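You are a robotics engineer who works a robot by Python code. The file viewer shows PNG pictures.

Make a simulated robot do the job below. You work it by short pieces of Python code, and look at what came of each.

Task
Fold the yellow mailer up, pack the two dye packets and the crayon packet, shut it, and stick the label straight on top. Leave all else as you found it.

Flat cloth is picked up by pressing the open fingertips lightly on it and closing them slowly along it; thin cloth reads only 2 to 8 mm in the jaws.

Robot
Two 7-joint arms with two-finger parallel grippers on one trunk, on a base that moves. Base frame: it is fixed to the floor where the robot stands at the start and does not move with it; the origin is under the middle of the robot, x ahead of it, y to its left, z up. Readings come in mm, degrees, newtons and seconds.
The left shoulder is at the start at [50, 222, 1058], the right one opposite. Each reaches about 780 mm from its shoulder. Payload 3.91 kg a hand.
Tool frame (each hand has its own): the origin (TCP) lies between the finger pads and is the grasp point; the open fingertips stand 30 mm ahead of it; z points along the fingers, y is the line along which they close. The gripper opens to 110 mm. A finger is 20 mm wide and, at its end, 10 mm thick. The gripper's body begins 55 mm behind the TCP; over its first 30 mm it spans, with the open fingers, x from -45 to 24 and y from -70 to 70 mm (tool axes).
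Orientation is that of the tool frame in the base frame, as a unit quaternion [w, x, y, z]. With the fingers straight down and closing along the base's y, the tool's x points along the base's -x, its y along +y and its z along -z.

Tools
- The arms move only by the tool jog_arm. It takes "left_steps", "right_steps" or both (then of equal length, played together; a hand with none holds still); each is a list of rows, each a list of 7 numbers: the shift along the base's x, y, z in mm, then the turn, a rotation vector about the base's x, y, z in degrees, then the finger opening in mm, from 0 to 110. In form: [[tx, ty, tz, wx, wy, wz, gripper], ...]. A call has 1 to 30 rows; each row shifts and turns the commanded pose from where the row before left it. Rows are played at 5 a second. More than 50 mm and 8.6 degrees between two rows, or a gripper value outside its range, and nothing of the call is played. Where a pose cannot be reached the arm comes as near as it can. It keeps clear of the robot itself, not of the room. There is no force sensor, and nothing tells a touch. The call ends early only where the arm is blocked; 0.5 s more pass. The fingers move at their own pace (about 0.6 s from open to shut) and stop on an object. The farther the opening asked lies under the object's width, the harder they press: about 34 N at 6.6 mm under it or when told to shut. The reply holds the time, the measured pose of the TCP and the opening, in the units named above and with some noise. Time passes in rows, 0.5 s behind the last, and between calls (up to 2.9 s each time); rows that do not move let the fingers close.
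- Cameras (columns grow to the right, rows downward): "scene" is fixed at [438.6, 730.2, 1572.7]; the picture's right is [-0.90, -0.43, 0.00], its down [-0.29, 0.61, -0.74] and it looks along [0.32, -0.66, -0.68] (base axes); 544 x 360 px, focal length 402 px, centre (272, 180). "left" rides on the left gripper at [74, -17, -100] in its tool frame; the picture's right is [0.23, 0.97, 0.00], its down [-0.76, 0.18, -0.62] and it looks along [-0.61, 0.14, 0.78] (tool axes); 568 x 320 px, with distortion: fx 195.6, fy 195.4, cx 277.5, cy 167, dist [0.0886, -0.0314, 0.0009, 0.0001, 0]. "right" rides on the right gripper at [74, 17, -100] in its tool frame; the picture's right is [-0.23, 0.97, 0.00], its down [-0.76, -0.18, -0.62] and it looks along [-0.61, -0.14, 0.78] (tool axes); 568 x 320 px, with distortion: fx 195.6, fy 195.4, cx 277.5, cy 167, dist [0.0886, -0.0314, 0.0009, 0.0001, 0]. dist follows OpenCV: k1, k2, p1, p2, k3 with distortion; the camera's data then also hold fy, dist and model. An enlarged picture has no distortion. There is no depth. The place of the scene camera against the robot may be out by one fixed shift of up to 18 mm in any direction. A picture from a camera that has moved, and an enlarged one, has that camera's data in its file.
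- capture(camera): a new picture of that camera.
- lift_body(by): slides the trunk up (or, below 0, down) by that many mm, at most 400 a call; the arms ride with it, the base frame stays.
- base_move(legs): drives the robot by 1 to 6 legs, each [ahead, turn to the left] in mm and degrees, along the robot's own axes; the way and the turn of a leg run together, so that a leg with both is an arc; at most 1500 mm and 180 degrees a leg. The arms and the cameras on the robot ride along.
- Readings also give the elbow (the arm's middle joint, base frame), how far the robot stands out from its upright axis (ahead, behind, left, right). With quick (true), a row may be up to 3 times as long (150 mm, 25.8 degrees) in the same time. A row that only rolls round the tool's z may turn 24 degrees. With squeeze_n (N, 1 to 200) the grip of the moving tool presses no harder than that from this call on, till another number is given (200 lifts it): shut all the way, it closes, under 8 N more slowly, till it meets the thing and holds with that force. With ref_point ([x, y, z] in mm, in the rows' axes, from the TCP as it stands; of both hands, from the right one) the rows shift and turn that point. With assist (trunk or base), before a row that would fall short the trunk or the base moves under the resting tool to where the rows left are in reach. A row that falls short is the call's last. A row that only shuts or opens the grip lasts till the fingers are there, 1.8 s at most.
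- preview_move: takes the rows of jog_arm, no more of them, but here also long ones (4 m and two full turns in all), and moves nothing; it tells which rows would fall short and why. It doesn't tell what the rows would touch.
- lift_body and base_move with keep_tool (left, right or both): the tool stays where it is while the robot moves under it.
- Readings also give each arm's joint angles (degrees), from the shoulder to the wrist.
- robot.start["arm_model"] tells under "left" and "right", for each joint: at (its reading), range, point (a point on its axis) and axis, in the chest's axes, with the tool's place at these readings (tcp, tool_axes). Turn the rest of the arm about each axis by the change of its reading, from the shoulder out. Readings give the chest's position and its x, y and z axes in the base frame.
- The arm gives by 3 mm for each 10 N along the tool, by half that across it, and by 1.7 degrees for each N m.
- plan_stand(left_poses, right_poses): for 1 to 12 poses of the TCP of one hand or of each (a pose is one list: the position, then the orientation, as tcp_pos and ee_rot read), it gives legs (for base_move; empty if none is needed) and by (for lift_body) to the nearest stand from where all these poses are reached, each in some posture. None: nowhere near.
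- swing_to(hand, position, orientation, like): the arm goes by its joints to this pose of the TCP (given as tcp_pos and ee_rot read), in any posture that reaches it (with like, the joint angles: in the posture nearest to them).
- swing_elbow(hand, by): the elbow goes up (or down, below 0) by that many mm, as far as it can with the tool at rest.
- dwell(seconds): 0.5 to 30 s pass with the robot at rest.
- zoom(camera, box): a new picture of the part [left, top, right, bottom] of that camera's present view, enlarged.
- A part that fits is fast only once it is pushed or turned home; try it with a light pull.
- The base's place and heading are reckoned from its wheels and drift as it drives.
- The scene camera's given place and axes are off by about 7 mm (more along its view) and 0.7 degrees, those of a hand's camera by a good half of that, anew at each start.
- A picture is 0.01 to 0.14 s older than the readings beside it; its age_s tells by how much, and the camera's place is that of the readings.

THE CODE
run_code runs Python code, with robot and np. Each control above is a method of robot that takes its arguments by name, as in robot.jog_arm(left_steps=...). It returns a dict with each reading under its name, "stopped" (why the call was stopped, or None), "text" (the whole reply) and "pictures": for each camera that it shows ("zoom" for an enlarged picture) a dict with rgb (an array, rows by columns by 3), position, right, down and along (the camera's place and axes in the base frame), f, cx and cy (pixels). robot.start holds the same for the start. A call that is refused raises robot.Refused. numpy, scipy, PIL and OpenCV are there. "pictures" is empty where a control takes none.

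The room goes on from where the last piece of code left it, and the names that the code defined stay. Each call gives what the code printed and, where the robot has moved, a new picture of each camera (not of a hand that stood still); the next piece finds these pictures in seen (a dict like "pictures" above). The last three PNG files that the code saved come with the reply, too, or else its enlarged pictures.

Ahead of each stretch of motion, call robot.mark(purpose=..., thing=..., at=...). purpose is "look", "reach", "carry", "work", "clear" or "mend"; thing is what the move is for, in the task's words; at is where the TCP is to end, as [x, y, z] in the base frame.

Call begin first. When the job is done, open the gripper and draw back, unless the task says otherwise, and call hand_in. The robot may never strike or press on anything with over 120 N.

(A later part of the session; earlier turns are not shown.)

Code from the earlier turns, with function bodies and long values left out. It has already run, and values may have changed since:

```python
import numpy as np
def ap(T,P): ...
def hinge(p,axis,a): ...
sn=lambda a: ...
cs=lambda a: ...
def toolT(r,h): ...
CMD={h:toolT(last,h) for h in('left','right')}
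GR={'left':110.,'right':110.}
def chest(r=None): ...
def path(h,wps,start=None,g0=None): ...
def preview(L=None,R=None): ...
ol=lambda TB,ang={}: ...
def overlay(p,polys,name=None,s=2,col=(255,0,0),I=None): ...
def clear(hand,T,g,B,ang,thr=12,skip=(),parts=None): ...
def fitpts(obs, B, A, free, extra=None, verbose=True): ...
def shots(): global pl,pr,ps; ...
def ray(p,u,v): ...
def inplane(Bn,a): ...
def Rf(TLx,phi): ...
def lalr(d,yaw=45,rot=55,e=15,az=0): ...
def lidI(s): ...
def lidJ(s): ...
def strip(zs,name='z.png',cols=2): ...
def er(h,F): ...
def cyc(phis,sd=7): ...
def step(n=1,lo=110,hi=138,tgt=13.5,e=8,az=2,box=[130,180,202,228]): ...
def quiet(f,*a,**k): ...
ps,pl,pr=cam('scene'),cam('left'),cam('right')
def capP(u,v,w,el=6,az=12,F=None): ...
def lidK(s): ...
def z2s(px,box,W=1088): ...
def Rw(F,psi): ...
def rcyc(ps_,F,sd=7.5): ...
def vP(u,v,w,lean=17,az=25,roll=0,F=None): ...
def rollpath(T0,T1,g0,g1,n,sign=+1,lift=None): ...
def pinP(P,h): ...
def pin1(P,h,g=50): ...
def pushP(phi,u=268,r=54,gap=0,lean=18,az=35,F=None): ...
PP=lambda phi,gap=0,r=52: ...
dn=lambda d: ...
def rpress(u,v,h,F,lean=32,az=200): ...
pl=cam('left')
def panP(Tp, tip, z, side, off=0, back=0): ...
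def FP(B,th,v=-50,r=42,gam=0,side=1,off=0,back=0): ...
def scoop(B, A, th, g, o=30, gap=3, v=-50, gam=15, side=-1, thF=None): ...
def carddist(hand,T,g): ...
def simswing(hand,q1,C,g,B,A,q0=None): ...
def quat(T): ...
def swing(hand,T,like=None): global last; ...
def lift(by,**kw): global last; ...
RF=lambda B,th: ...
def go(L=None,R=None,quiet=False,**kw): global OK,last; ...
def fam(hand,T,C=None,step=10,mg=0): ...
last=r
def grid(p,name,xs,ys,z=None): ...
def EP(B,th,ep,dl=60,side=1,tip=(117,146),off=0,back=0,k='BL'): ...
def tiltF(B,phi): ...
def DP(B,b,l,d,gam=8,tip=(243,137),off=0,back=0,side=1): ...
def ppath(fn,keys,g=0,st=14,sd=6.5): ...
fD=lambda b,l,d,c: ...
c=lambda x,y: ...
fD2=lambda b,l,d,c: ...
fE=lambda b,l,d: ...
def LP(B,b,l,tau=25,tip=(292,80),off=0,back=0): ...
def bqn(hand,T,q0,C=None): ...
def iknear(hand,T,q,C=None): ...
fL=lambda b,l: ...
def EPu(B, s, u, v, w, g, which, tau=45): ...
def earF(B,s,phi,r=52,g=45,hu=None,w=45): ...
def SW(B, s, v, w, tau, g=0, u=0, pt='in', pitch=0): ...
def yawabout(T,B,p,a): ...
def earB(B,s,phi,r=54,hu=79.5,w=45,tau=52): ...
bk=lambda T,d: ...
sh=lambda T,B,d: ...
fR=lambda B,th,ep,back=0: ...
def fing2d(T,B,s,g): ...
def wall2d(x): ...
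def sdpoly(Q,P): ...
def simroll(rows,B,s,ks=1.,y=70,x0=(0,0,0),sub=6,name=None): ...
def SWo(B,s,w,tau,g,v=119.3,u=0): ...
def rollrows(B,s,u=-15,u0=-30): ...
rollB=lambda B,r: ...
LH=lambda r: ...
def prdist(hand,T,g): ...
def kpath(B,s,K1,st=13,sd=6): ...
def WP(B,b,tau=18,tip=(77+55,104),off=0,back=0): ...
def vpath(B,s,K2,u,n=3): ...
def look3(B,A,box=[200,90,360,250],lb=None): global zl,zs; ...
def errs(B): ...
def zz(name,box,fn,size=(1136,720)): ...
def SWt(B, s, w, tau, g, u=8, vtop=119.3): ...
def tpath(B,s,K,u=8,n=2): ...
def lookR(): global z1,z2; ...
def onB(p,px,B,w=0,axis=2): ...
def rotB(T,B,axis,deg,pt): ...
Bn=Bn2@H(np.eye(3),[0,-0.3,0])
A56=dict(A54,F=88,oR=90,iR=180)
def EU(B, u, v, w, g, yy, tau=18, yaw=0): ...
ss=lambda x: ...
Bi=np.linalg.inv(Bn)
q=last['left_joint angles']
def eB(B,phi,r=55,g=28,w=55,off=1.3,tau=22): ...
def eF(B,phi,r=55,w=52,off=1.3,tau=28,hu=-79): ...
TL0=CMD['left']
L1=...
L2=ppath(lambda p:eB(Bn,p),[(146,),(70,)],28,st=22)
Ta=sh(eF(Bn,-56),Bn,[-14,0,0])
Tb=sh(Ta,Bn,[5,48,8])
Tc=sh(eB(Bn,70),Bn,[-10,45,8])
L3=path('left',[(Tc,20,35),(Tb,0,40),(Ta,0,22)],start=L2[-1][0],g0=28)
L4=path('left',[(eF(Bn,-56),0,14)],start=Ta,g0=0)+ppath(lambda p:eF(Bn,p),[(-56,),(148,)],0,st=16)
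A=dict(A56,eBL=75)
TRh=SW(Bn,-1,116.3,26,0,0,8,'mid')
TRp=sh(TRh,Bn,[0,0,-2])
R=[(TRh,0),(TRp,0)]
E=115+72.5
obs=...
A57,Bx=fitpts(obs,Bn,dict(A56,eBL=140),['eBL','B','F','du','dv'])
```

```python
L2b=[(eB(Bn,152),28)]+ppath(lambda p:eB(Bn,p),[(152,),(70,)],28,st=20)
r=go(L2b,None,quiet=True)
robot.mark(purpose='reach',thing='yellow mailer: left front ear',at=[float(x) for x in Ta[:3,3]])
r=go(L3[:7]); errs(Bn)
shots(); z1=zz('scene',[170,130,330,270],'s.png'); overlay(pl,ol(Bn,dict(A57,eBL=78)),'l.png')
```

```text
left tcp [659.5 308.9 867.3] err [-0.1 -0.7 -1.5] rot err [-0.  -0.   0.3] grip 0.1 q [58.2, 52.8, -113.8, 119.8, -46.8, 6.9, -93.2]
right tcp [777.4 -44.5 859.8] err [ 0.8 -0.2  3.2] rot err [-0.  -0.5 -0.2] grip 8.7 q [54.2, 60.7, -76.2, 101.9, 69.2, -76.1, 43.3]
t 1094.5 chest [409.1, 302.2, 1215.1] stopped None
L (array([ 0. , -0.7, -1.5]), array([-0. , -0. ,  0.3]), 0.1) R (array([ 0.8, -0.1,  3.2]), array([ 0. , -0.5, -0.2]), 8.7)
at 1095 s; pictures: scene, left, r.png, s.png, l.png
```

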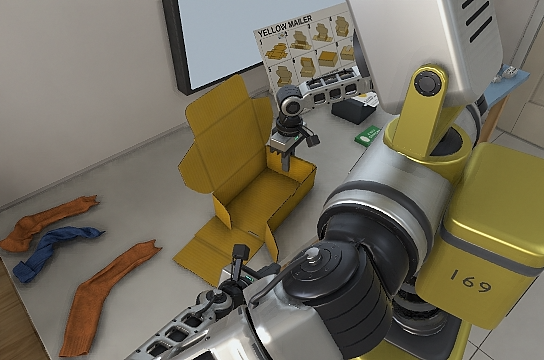

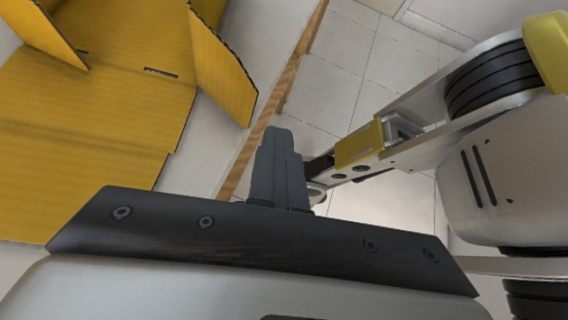

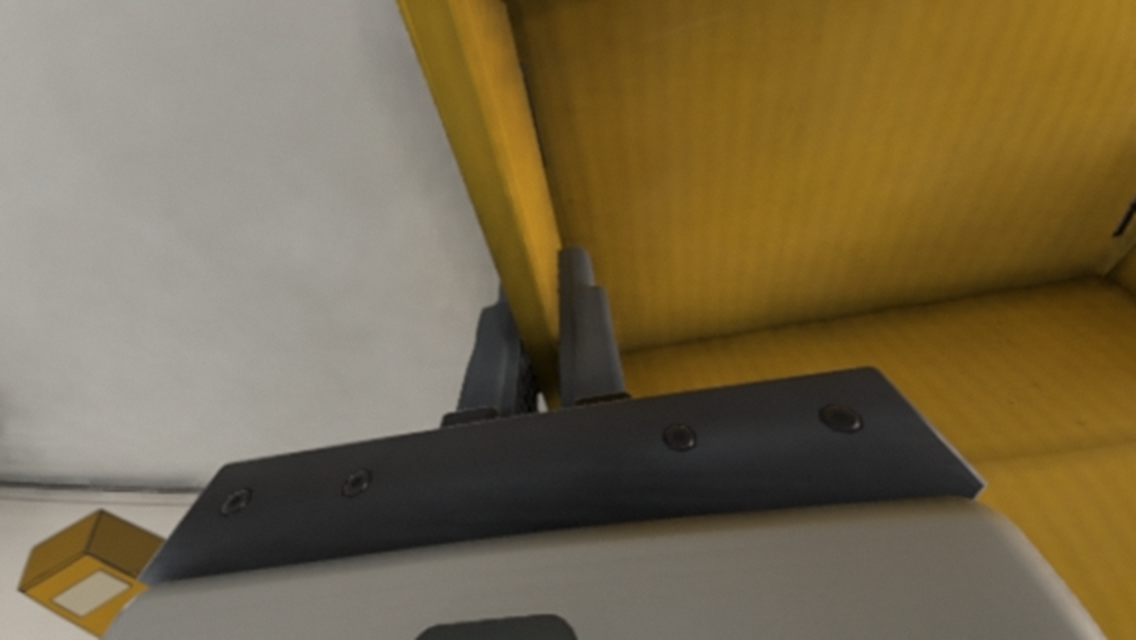

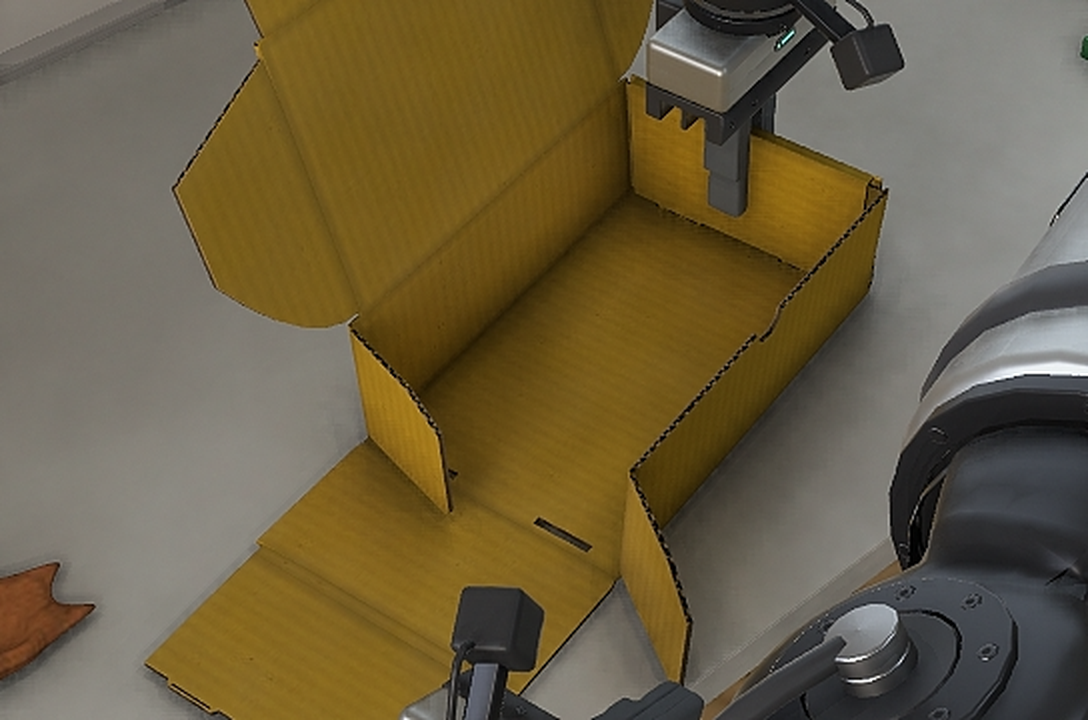

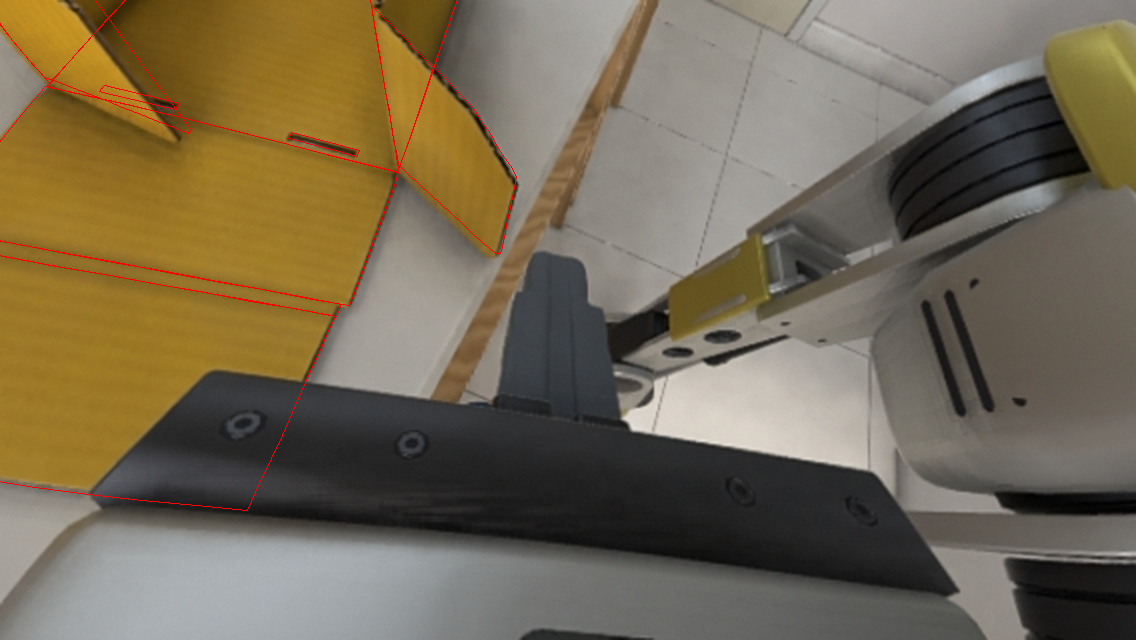

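```python
L4=path('left',[(eF(Bn,-56),0,14)],start=Ta,g0=0)+ppath(lambda p:eF(Bn,p),[(-56,),(0,),(152,)],0,st=16)
robot.mark(purpose='work',thing='yellow mailer: fold the left front ear in',at=[float(x) for x in L4[-1][0][:3,3]])
r=go(L3[7:]+L4); errs(Bn)
shots(); z1=zz('scene',[170,130,330,270],'s.png'); overlay(pl,ol(Bn,dict(A57,eBL=71,eFL=150)),'l.png')
```

```text
left tcp [757.9 174.  859.3] err [ 0.8 -0.9 -1.5] rot err [-0.  -0.   0.3] grip 0.1 q [63.5, 24.3, -108.4, 92.2, -40.6, 11.5, -83.4]
right tcp [777.8 -44.4 859.8] err [ 1.2 -0.1  3.2] rot err [-0.  -0.3  0.1] grip 8.7 q [54.2, 60.6, -76.2, 101.9, 69.2, -76.1, 43.0]
t 1098.7 chest [409.3, 302.1, 1215.2] stopped None
L (array([ 1. , -0.8, -1.5]), array([-0. , -0. ,  0.3]), 0.1) R (array([1.2, 0.1, 3.2]), array([ 0. , -0.3,  0.1]), 8.7)
at 1099 s; pictures: scene, left, r.png, s.png, l.png
```

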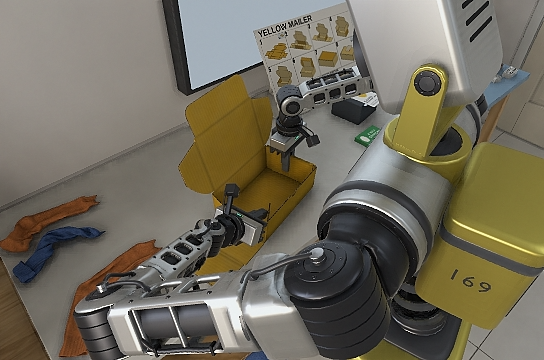

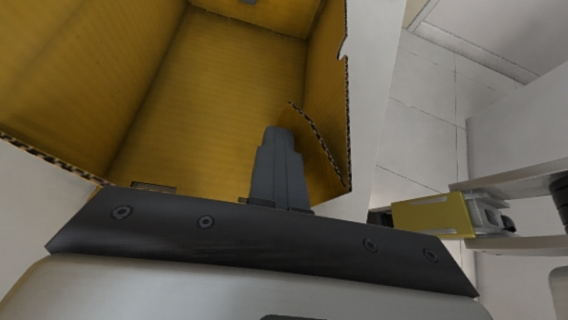

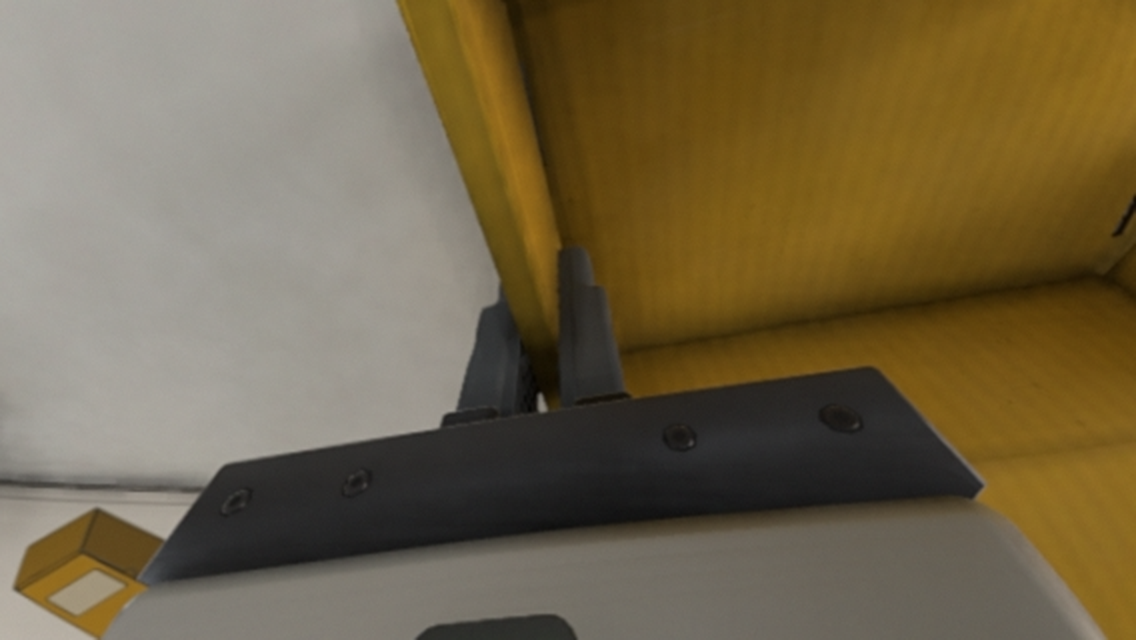

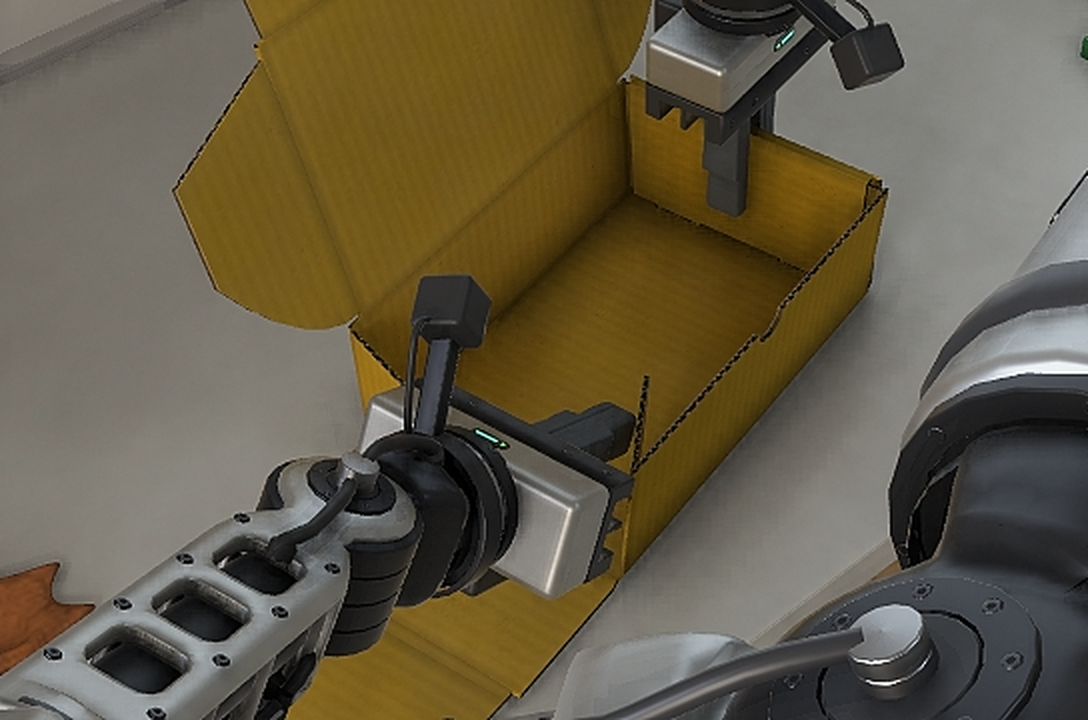

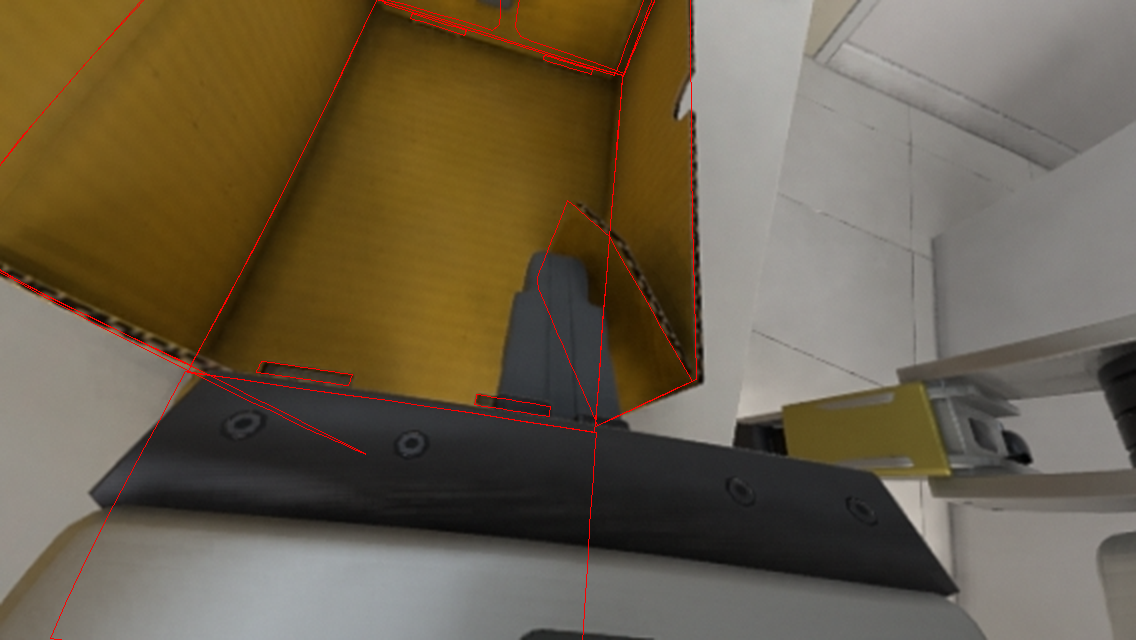

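```python
A58=dict(A57,eBL=71,eFL=72)
L5=ppath(lambda p:eF(Bn,p),[(152,),(64,)],0,st=20)
P1=sh(eF(Bn,64),Bn,[0,95,75])
L6=path('left',[(sh(eF(Bn,64),Bn,[0,25,8]),0,30),(P1,0,45)],start=L5[-1][0])
q1=iknear('left',P1,last['left_joint angles']); print(q1.round())
for P2k in [(335,70,35),(330,90,45)]:
    P2=SW(Bn,1,*P2k,0,0)
    fam('left',P2,mg=20)
    q2=iknear('left',P2,[70,45,-105,97,110,-38,30]); print(q2.round())
    simswing('left',q2,chest(),0,Bn,A58,q0=q1)
```

```text
[  69.   57. -101.  108.  -38.   31.  -89.]
26 [20, 36, -23, 101, 74, -89, 27] [151, 393, -223]
34 [25, 43, -32, 101, 80, -81, 29] [159, 418, -197]
20 [25, 43, -32, 101, -100, 81, -151] [159, 418, -197]
41 [31, 49, -43, 101, 86, -73, 30] [169, 439, -168]
21 [31, 49, -43, 101, -94, 73, -150] [169, 439, -168]
43 [41, 54, -57, 101, 92, -65, 30] [181, 453, -136]
22 [41, 54, -57, 101, -88, 65, -150] [181, 453, -136]
43 [53, 57, -74, 101, 99, -58, 29] [195, 462, -103]
21 [53, 57, -74, 101, -81, 58, -151] [195, 462, -103]
43 [67, 58, -92, 101, 106, -50, 27] [210, 464, -69]
36 [81, 57, -110, 101, 115, -43, 23] [226, 460, -36]
20 [92, 53, -126, 101, 126, -36, 17] [242, 450, -4]
[  75.   57. -103.  101.  111.  -46.   25.]
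0.0 [598. 611. 937.] low 914 card 607 []
0.1 [631. 618. 956.] low 915 card 601 []
0.2 [663. 634. 967.] low 909 card 604 []
0.3 [690. 658. 967.] low 908 card 613 []
0.4 [707. 684. 959.] low 914 card 629 []
0.5 [713. 709. 943.] low 905 card 648 []
0.6 [708. 728. 923.] low 894 card 664 []
0.7 [692. 738. 904.] low 874 card 676 []
0.8 [669. 739. 890.] low 859 card 683 []
0.9 [641. 729. 885.] low 852 card 685 []
1.0 [613. 712. 893.] low 862 card 683 []
23 [16, 31, -13, 99, 78, -92, 22] [141, 374, -240]
30 [19, 39, -21, 99, 85, -84, 23] [145, 402, -218]
38 [23, 45, -30, 99, 91, -77, 23] [151, 427, -192]
45 [30, 51, -42, 99, 98, -69, 22] [161, 446, -163]
45 [39, 56, -56, 99, 105, -61, 21] [172, 460, -131]
45 [52, 59, -74, 99, 113, -54, 18] [186, 469, -98]
42 [67, 60, -93, 99, 122, -47, 13] [201, 471, -66]
30 [81, 59, -112, 99, 133, -41, 7] [218, 467, -33]
[ 70.  60. -97.  99. 124. -46.  12.]
0.0 [598. 611. 937.] low 914 card 607 []
0.1 [633. 620. 958.] low 916 card 603 []
0.2 [667. 640. 968.] low 910 card 608 []
0.3 [694. 668. 968.] low 908 card 620 []
0.4 [710. 698. 957.] low 912 card 640 []
0.5 [714. 724. 939.] low 902 card 662 []
0.6 [705. 743. 918.] low 889 card 678 []
0.7 [687. 750. 900.] low 870 card 687 []
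0.8 [663. 745. 890.] low 858 card 690 []
0.9 [637. 731. 891.] low 859 card 687 []
1.0 [613. 710. 908.] low 880 card 681 []
at 1099 s; pictures: none, as the robot has not moved
```

```python
def tipB(B,a): return B@hinge((0,-118.8,-1.3),(1,0,0),a)
def tipR(a): return tipB(Bn,a)@Bi@TRp
print(np.round(ap(Bi@tipB(Bn,6),(0,280,0))))
P2=SW(Bn,1,330,80,42,0,0); q2=iknear('left',P2,[65,55,-92,99,120,-46,15])
robot.mark(purpose='reach',thing='yellow mailer: left side wall',at=[float(x) for x in P2[:3,3]])
L=L5+L6; R=[(TRp,0)]*(len(L)-2)+[(tipR(3),0),(tipR(6),0)]
r=go(L,R)
if OK: r=swing('left',P2,q2)
errs(Bn); shots(); z1=zz('scene',[150,130,330,290],'s.png'); overlay(pl,ol(tipB(Bn,6),A58),'l.png')
```

```text
[ -0. 278.  42.]
left tcp [785.  343.3 935.6] err [-0.3  2.5 -0.2] rot err [-0.   0.1  0.2] grip 0.1 q [68.1, 56.9, -100.7, 108.2, -38.4, 31.4, -88.8]
right tcp [776.3 -49.8 859.3] err [0.5 0.2 2.7] rot err [-0.3 -0.5 -0.1] grip 8.7 q [52.6, 63.3, -74.3, 100.6, 74.8, -71.4, 37.8]
t 1101.0 chest [409.5, 302.1, 1215.0] stopped None
left tcp [837.5 425.2 898.4] err [ 0.3 -0.5  0.2] rot err [-0.1  0.   0.1] grip 0.1 q [65.0, 59.1, -91.4, 98.5, 116.0, -47.8, 17.7]
right tcp [776.2 -49.8 859.3] err [0.4 0.2 2.7] rot err [-0.3 -0.5 -0.1] grip 8.7 q [52.3, 63.1, -74.5, 100.3, 74.6, -71.0, 37.8]
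t 1104.9 chest [409.2, 301.5, 1216.9] stopped None
L (array([ 0.3, -0.4,  0.2]), array([-0.1,  0. ,  0.1]), 0.1) R (array([0.4, 0.3, 2.7]), array([-0.2, -0.5, -0.1]), 8.7)
at 1105 s; pictures: scene, right, left, r.png, s.png, l.png
```

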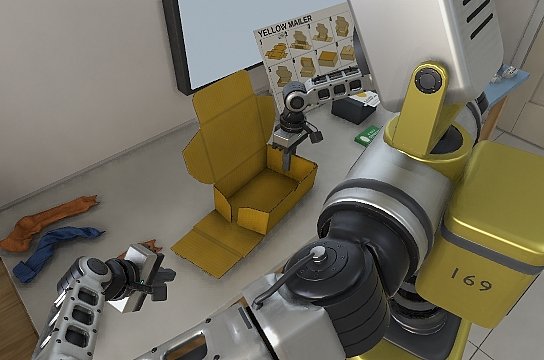

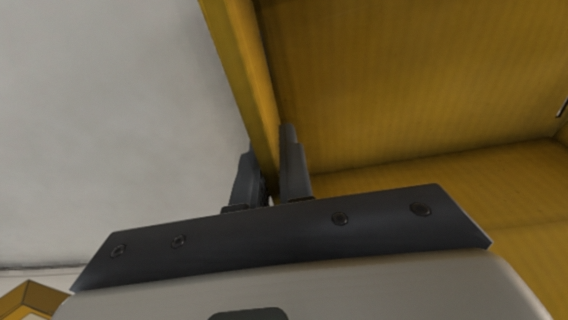

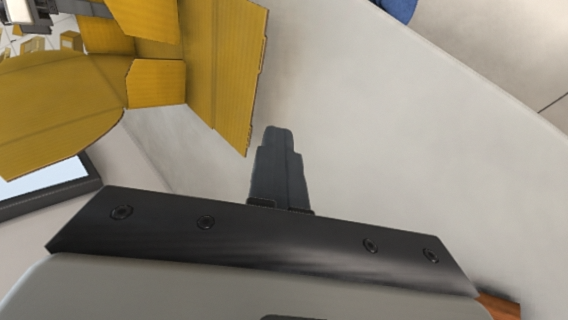

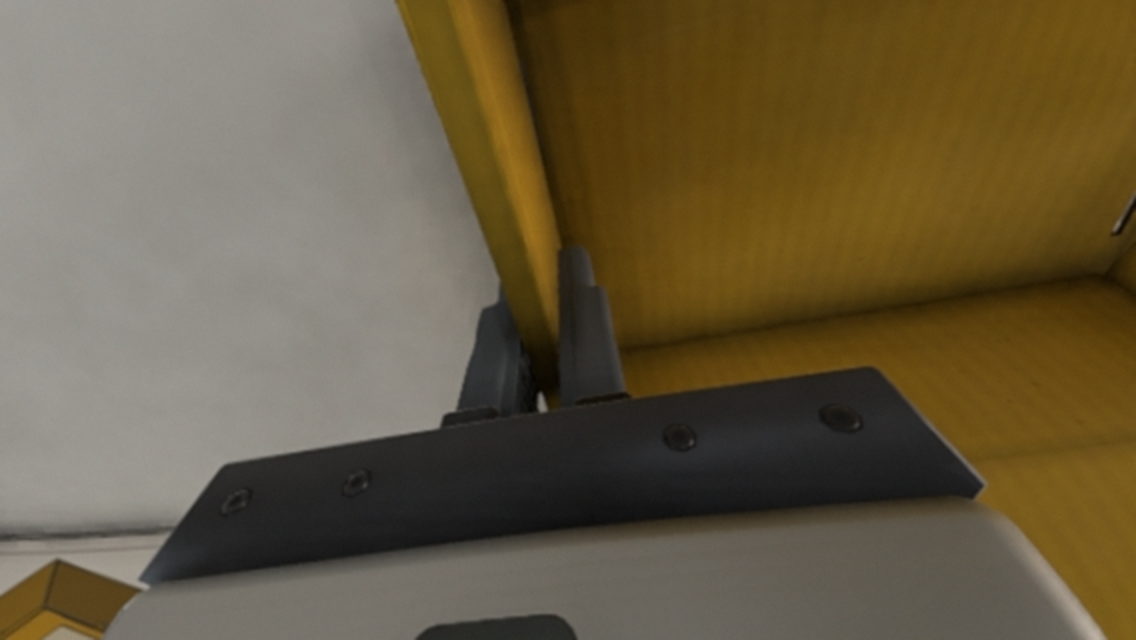

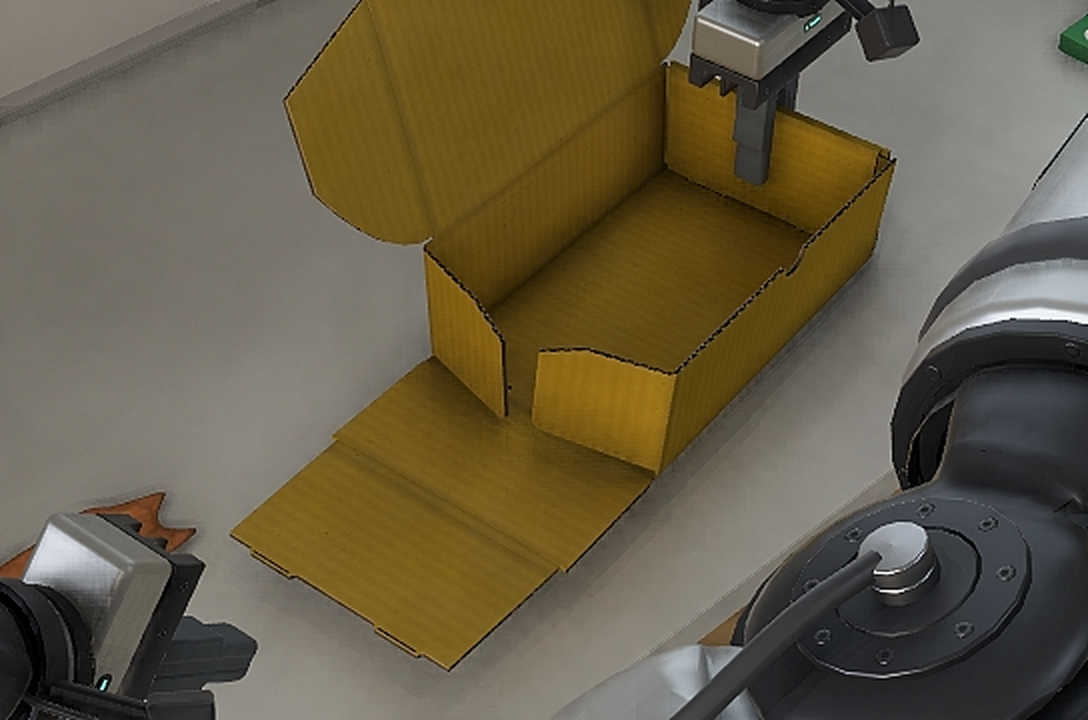

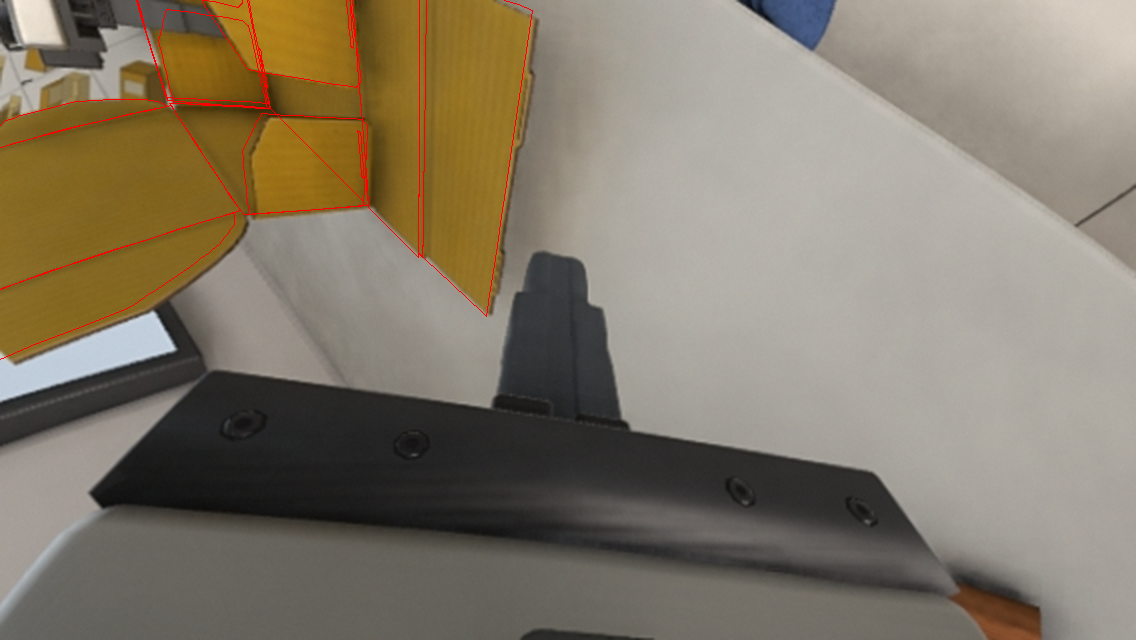

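```python
KL=[(330,80,42,0,0),(298,28,48,0,4),(265,26,50,0,6),(262,42,54,0,8),(255,62,60,0,8),(243,80,64,0,8),(212,88,66,16,8),(179,95,66,32,8),(151,106,70,48,8),(124,110,70,52,8),(107,108,70,52,8),(98,103,70,52,8)]
La=kpath(Bn,1,KL[:2],st=25); Lb=kpath(Bn,1,KL[1:3],st=14); Lc=kpath(Bn,1,KL[2:6],st=14); Ld=kpath(Bn,1,KL[5:8])
for T,g in La+Lb+Lc+Ld: 
    c=[x for x in clear('left',T,g,Bn,A58,14) if x[1]=='table']
    if c: print(np.round(ap(Bi,T[:3,3])),c)
L=La+Lb+Lc; n0=len(La+Lb)
R=[(tipR(6),0)]*(n0+2)+[(tipR(a),0) for a in (4,2,0)]
print(len(L),len(R)); preview(L+Ld,R)
robot.mark(purpose='work',thing='yellow mailer: raise the left side wall over the ears',at=[float(x) for x in L[-1][0][:3,3]])
r=go(L,R); errs(Bn)
shots(); z1=zz('scene',[150,130,330,290],'s.png'); overlay(pl,ol(Bn,dict(A58,oL=25,iL=12)),'l.png')
```

```text
[  5. 316.  40.] [('f+', 'table', 14)]
[  5. 305.  39.] [('f+', 'table', 13)]
[  6. 294.  38.] [('f+', 'table', 12)]
12 11
preview 18 rows: every row is in reach
left tcp [835.1 344.2 887.2] err [2.  2.  0.4] rot err [-0.   0.1  0.2] grip 0.1 q [49.0, 47.9, -79.0, 88.4, 135.7, -45.0, -3.2]
right tcp [775.2 -44.1 859.8] err [-1.4  0.2  3.2] rot err [ 0.4 -0.5 -0.2] grip 8.7 q [53.7, 60.8, -75.7, 102.0, 69.3, -75.7, 43.2]
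t 1107.7 chest [408.3, 303.2, 1215.9] stopped None
L (array([1.7, 2.2, 0.4]), array([-0. ,  0. ,  0.2]), 0.1) R (array([-1.4,  0. ,  3.2]), array([ 0.5, -0.4, -0.2]), 8.7)
at 1108 s; pictures: scene, right, left, r.png, s.png, l.png
```

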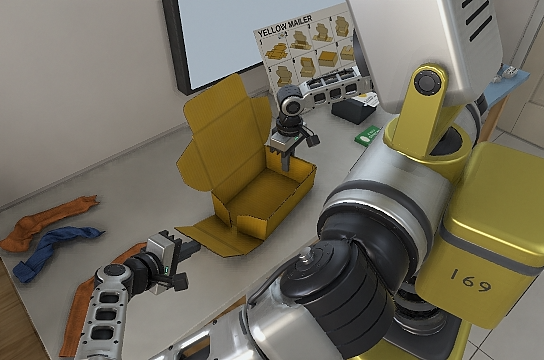

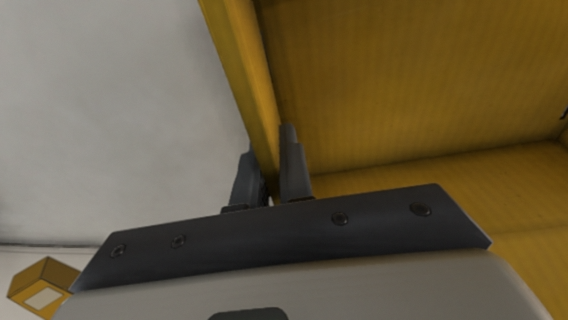

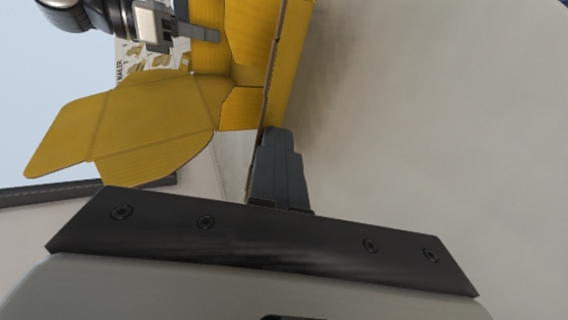

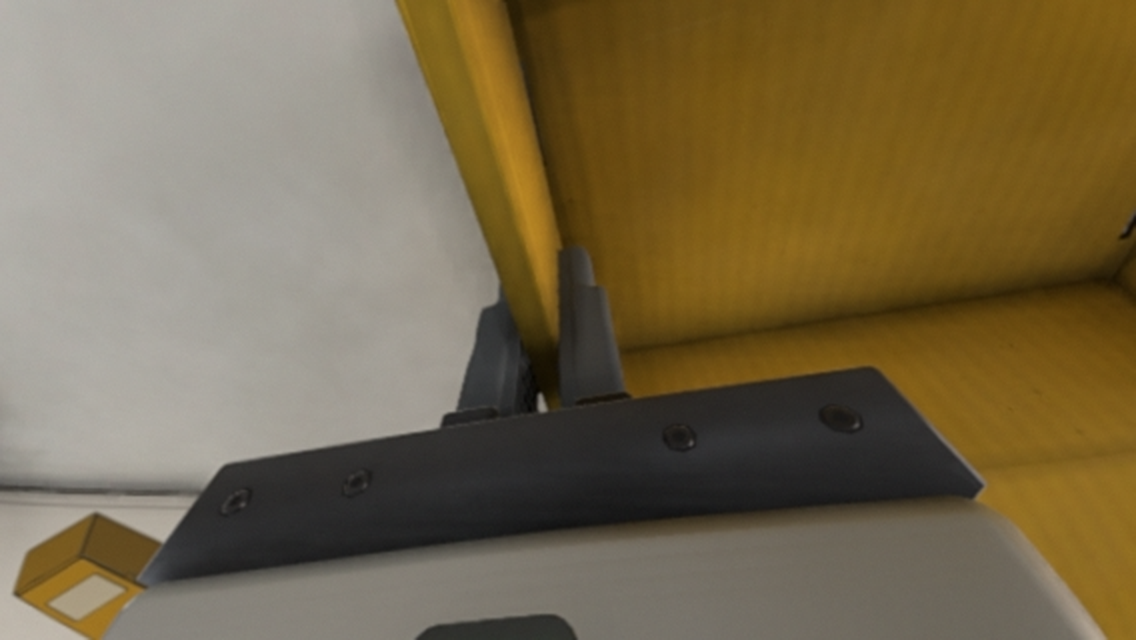

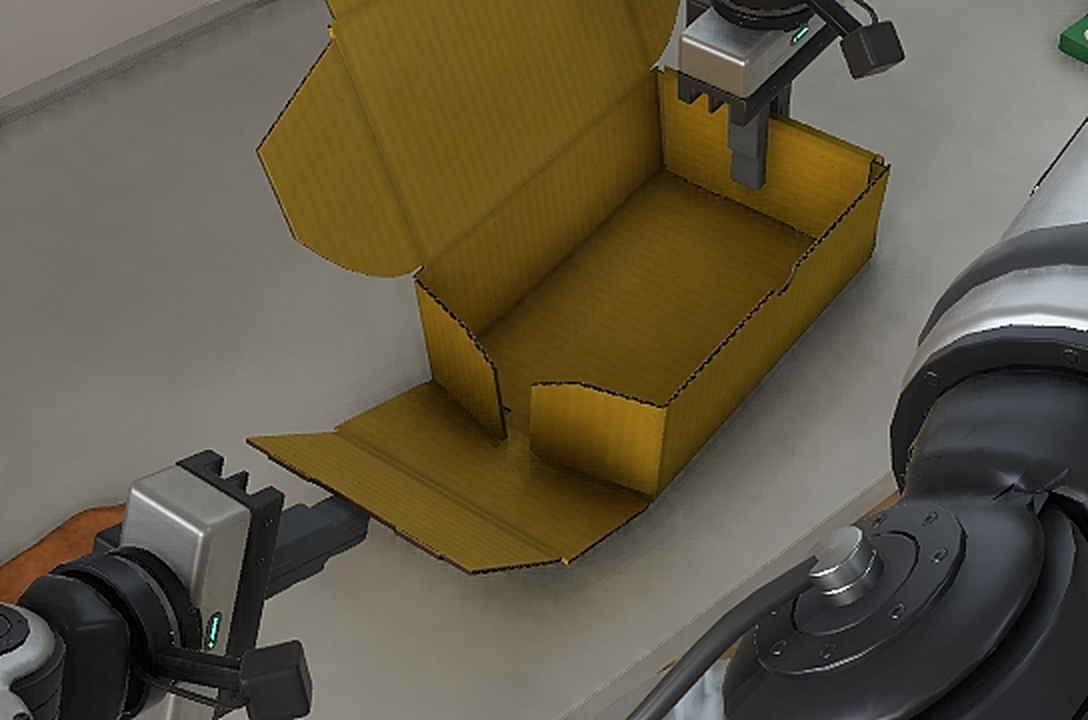

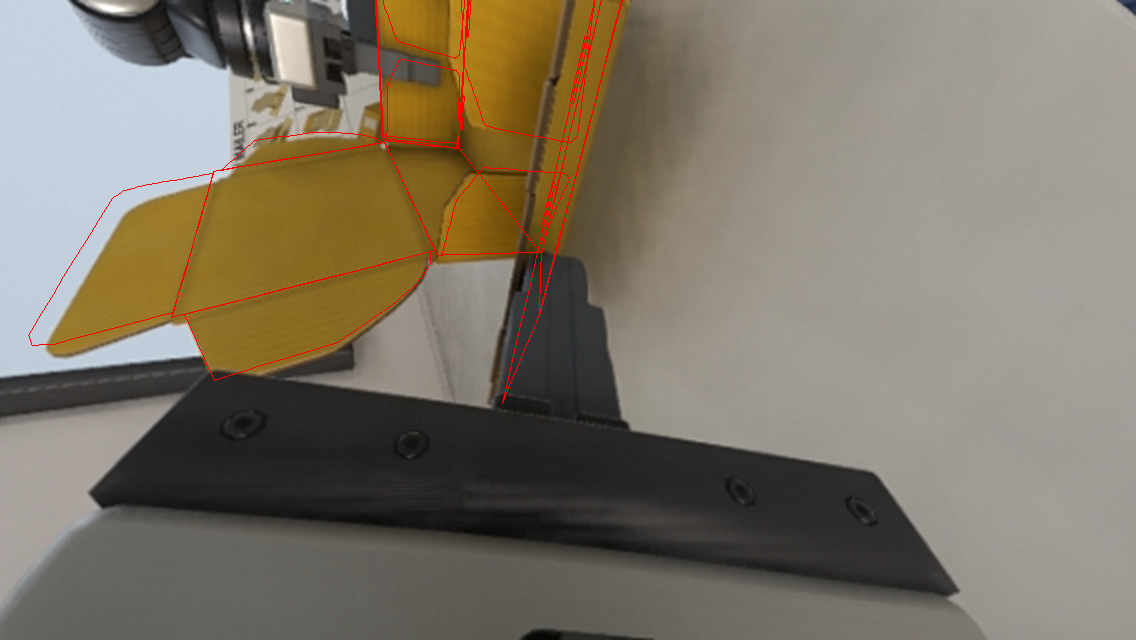

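```python
def S2(p,px): # zoom px (1088 wide) -> 2x px of that picture
    return (px[0],px[1])
v1=117.5+79.5; v3=v1+6+77
obs=[(z1,(247,440),'iL',(71,v3)),(z1,(471,573),'iL',(-71,v3)),(z1,(335,430),'oL',(77.5,v1)),(z1,(567,562),'oL',(-77.5,v1)),(z1,(651,503),'base',(-77,117.5)),(z1,(431,380),'base',(77,117.5)),
(z1,(416,283),'eBL',(77+75.5,115)),(z1,(495,369),'eBL',(77+60,E)),(z1,(532,384),'eFL',(-137,E)),(z1,(666,408),'F',(-154.5,115)),(z1,(886,168),'F',(-154.5,-115))]
A59,Bx=fitpts(obs,Bn,dict(A58,oL=16,iL=30),['oL','iL','eBL','eFL','B','F','du','dv','rx'])
```

```text
{'oL': 20.5, 'iL': 21.6, 'eBL': 74.0, 'eFL': 75.6, 'B': 85.8, 'F': 84.8, 'du': 2.0, 'dv': 1.9, 'rx': 1.0} res [-1. -0. -1. -0.  0. -0.  0.  1.  1. -1. -0.  2. -0. -2.  0.  1.  1.  1. -2. -0.  2. -1.]
at 1108 s; pictures: none, as the robot has not moved
```

```python
KL2=[(243,80,64,0,8),(212,84,66,16,8),(179,93,66,34,8),(151,106,70,48,8)]
L=kpath(Bn,1,KL2)
robot.mark(purpose='work',thing='yellow mailer: raise the left side wall over the ears',at=[float(x) for x in L[-1][0][:3,3]])
r=go(L); errs(Bn)
shots(); z1=zz('scene',[150,130,330,290],'s.png'); overlay(pl,ol(Bn,dict(A58,oL=48,iL=50,eBL=84,eFL=84)),'l.png')
```

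```text
left tcp [822.8 263.7 889.9] err [1.8 4.1 3. ] rot err [ 0.2 -0.1 -0. ] grip 47.5 q [47.3, 37.5, -78.6, 86.5, 135.6, -38.9, -2.4]
right tcp [775.3 -46.3 859. ] err [-1.3 -2.   2.4] rot err [-0.6 -0.4 -0.2] grip 8.7 q [53.8, 60.8, -75.9, 101.9, 68.6, -76.2, 43.4]
t 1110.0 chest [409.1, 303.4, 1215.5] stopped None
L (array([1.2, 4.3, 3. ]), array([ 0.2, -0.1, -0. ]), 47.5) R (array([-1. , -2.2,  2.4]), array([-0.5, -0.5, -0.2]), 8.7)
at 1110 s; pictures: scene, left, r.png, s.png, l.png
```

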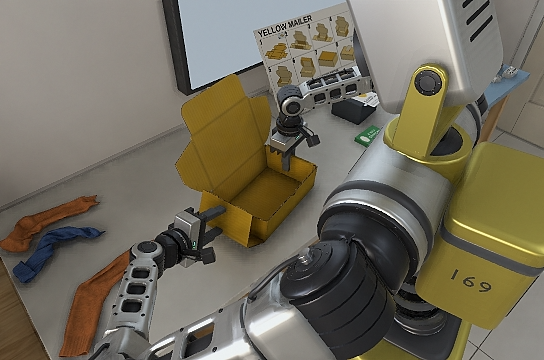

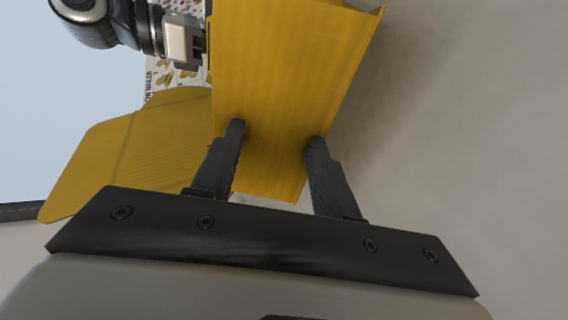

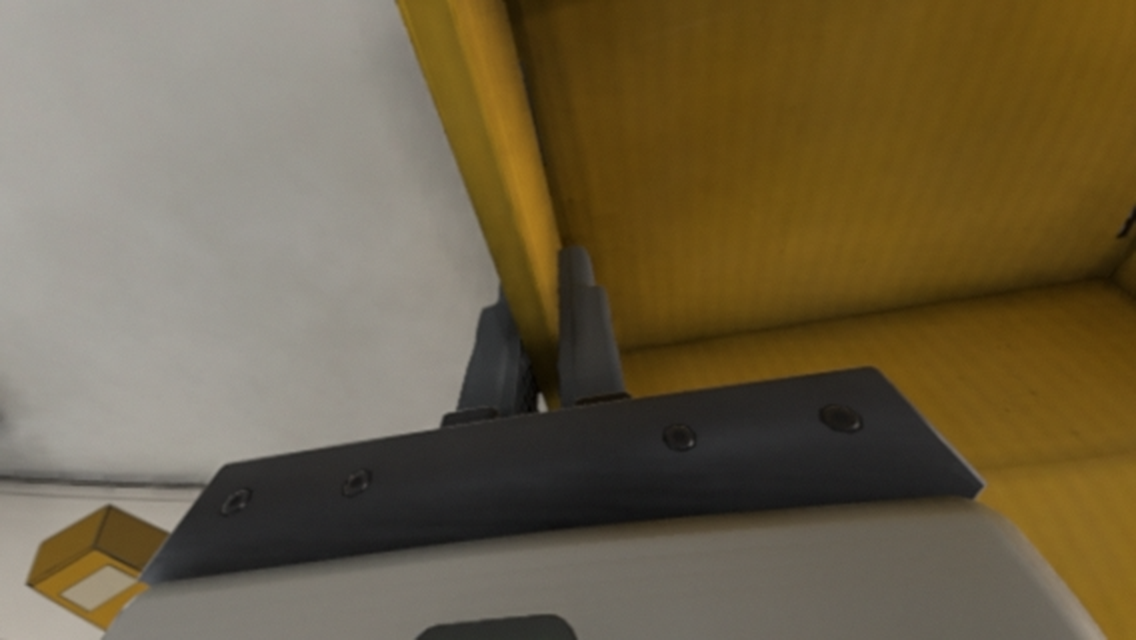

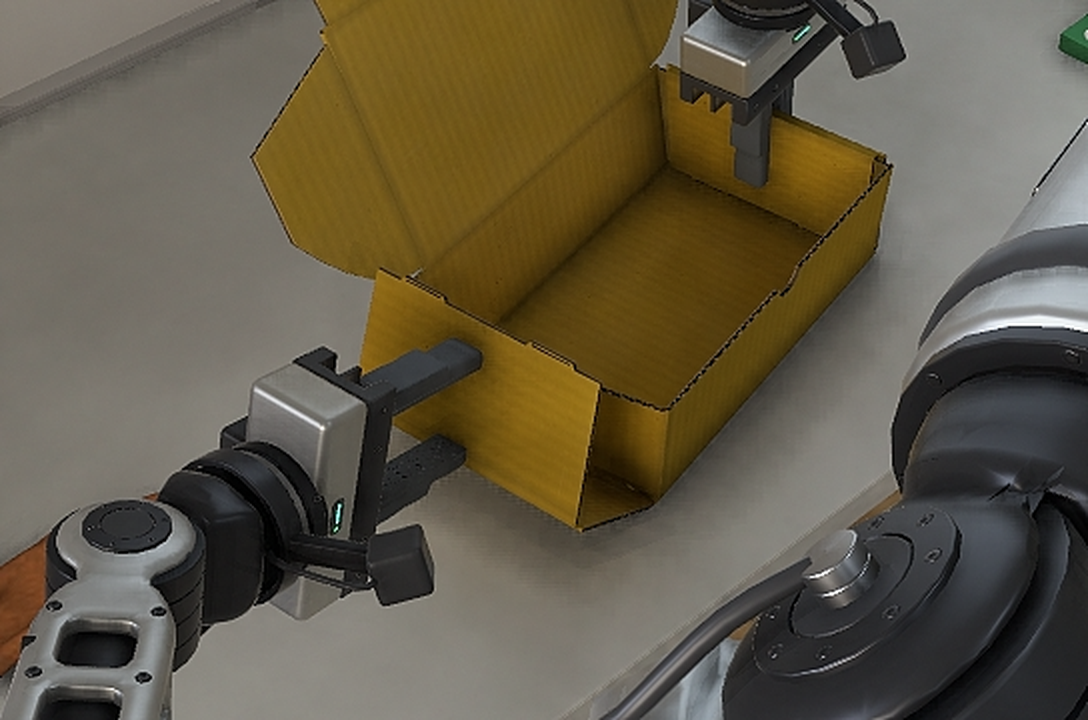

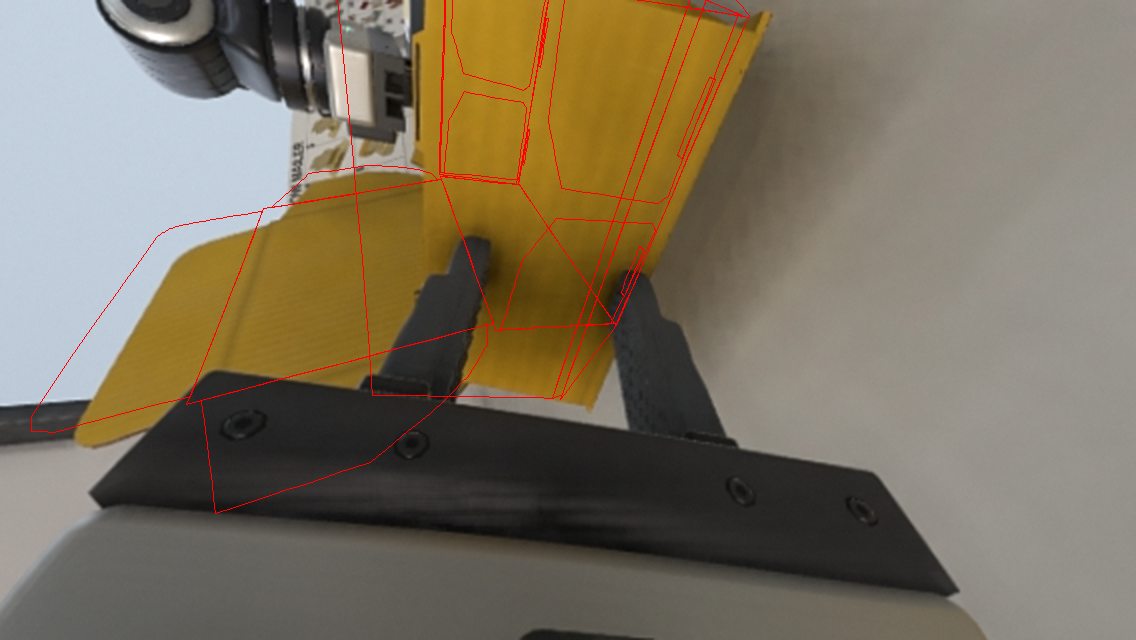

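```python
obs=[(z1,(378,268),'iL',(71,v3)),(z1,(600,384),'iL',(-71,v3)),(z1,(581,530),'oL',(-77.5,v1)),(z1,(655,505),'base',(-77,117.5)),
(z1,(668,409),'F',(-154.5,115)),(z1,(889,166),'F',(-154.5,-115)),(z1,(877,252),'base',(-77,-117.5)),(pl,(770,12),'oL',(-77.5,v1)),(pl,(590,410),'oL',(77.5,v1)),(z1,(410,278),'B',(155.5,115))]
A60,Bx=fitpts(obs,Bn,dict(A59,oL=36,iL=75),['oL','iL','B','F','du','dv','rx'])
Tl_=toolT(last,'left')
for P in fing2d(Tl_,Bx,1,47.5)[:2]: print(np.round(P))
print(np.round(wall2d([A60['oL'],A60['iL']/2,A60['iL']/2])))
z2=zz('scene',[225,200,285,260],'a.png')
```

```text
{'oL': 36.8, 'iL': 77.1, 'B': 82.8, 'F': 83.6, 'du': 3.1, 'dv': -2.1, 'rx': -0.7} res [-1. -1. -0. -2.  0. -4. -0. -4. -1.  2.  2. -4. -4. -4.  3. -3. -0.  4.  0. -1.]
[[177.  57.]
 [180.  47.]
 [205.  57.]
 [207.  52.]
 [261.  73.]
 [256.  87.]]
[[160. 101.]
 [156. 110.]
 [181. 120.]
 [180. 125.]
 [234. 145.]
 [239. 131.]]
[[118.   0.]
 [181.  48.]
 [183.  53.]
 [150. 127.]]
at 1110 s; pictures: a.png
```

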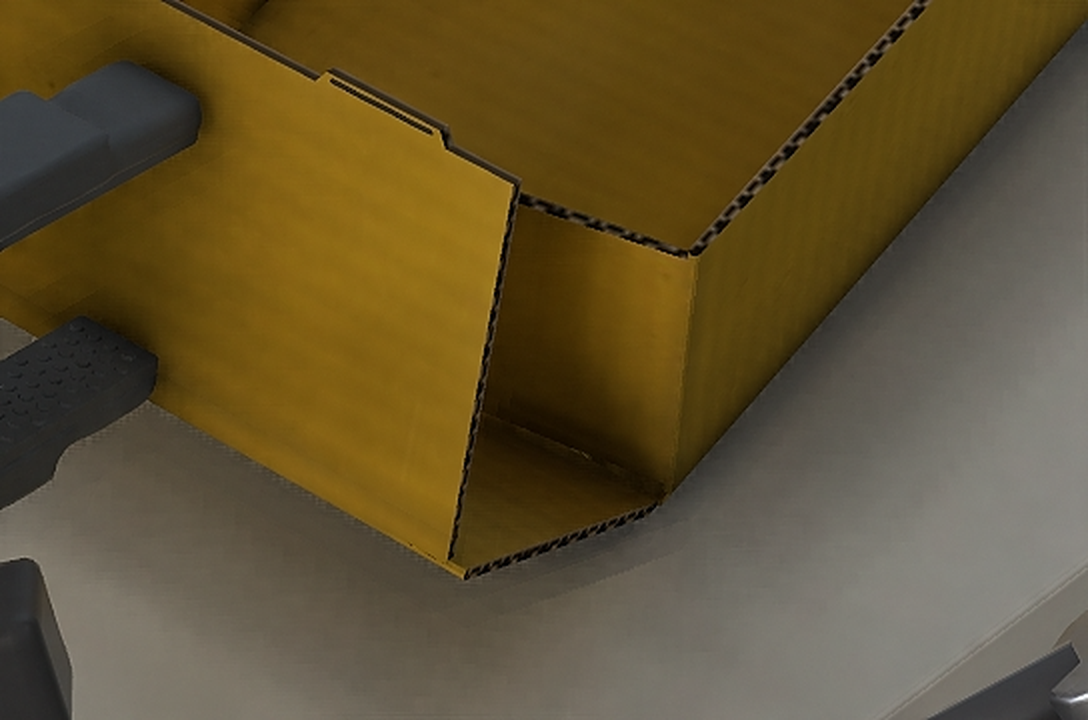

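```python
KL3=[(151,106,70,48,8),(158,109,63,58,8),(156,108,67,78,8),(150,108,75,71,8),(139,110,73,61,8),(124,110,70,52,8)]
L=[]
for a,b in zip(KL3[:-1],KL3[1:]):
    for k in (0.5,1):
        p=np.array(a)+(np.array(b)-np.array(a))*k; L.append((SW(Bn,1,*p),p[3]))
print([c for T,g in L for c in clear('left',T,g,Bn,A60,16) if c[1] in('table','dL','lid')]); preview(L)
r=go(L); errs(Bn)
shots(); z1=zz('scene',[150,130,330,290],'s.png'); overlay(pl,ol(Bn,dict(A58,oL=62,iL=60,eBL=87,eFL=87)),'l.png')
```

```text
[]
preview 10 rows: every row is in reach
left tcp [819.3 241.  884.6] err [ 2.1  7.5 -4.4] rot err [ 1.3 -0.1  0.3] grip 54.1 q [48.9, 34.6, -81.4, 85.9, 134.0, -35.7, 0.4]
right tcp [776.2 -50.3 859.6] err [-0.4 -6.   3. ] rot err [ 2.4 -0.9 -0.4] grip 9.8 q [53.2, 62.2, -75.0, 101.4, 71.5, -73.9, 40.8]
t 1112.4 chest [409.0, 302.4, 1215.0] stopped None
L (array([ 1. ,  7.7, -4.4]), array([1.3, 0.1, 0.3]), 54.1) R (array([ 0.5, -6. ,  3. ]), array([ 2.4, -0.5, -0.4]), 9.8)
at 1112 s; pictures: scene, right, left, r.png, s.png, l.png
```

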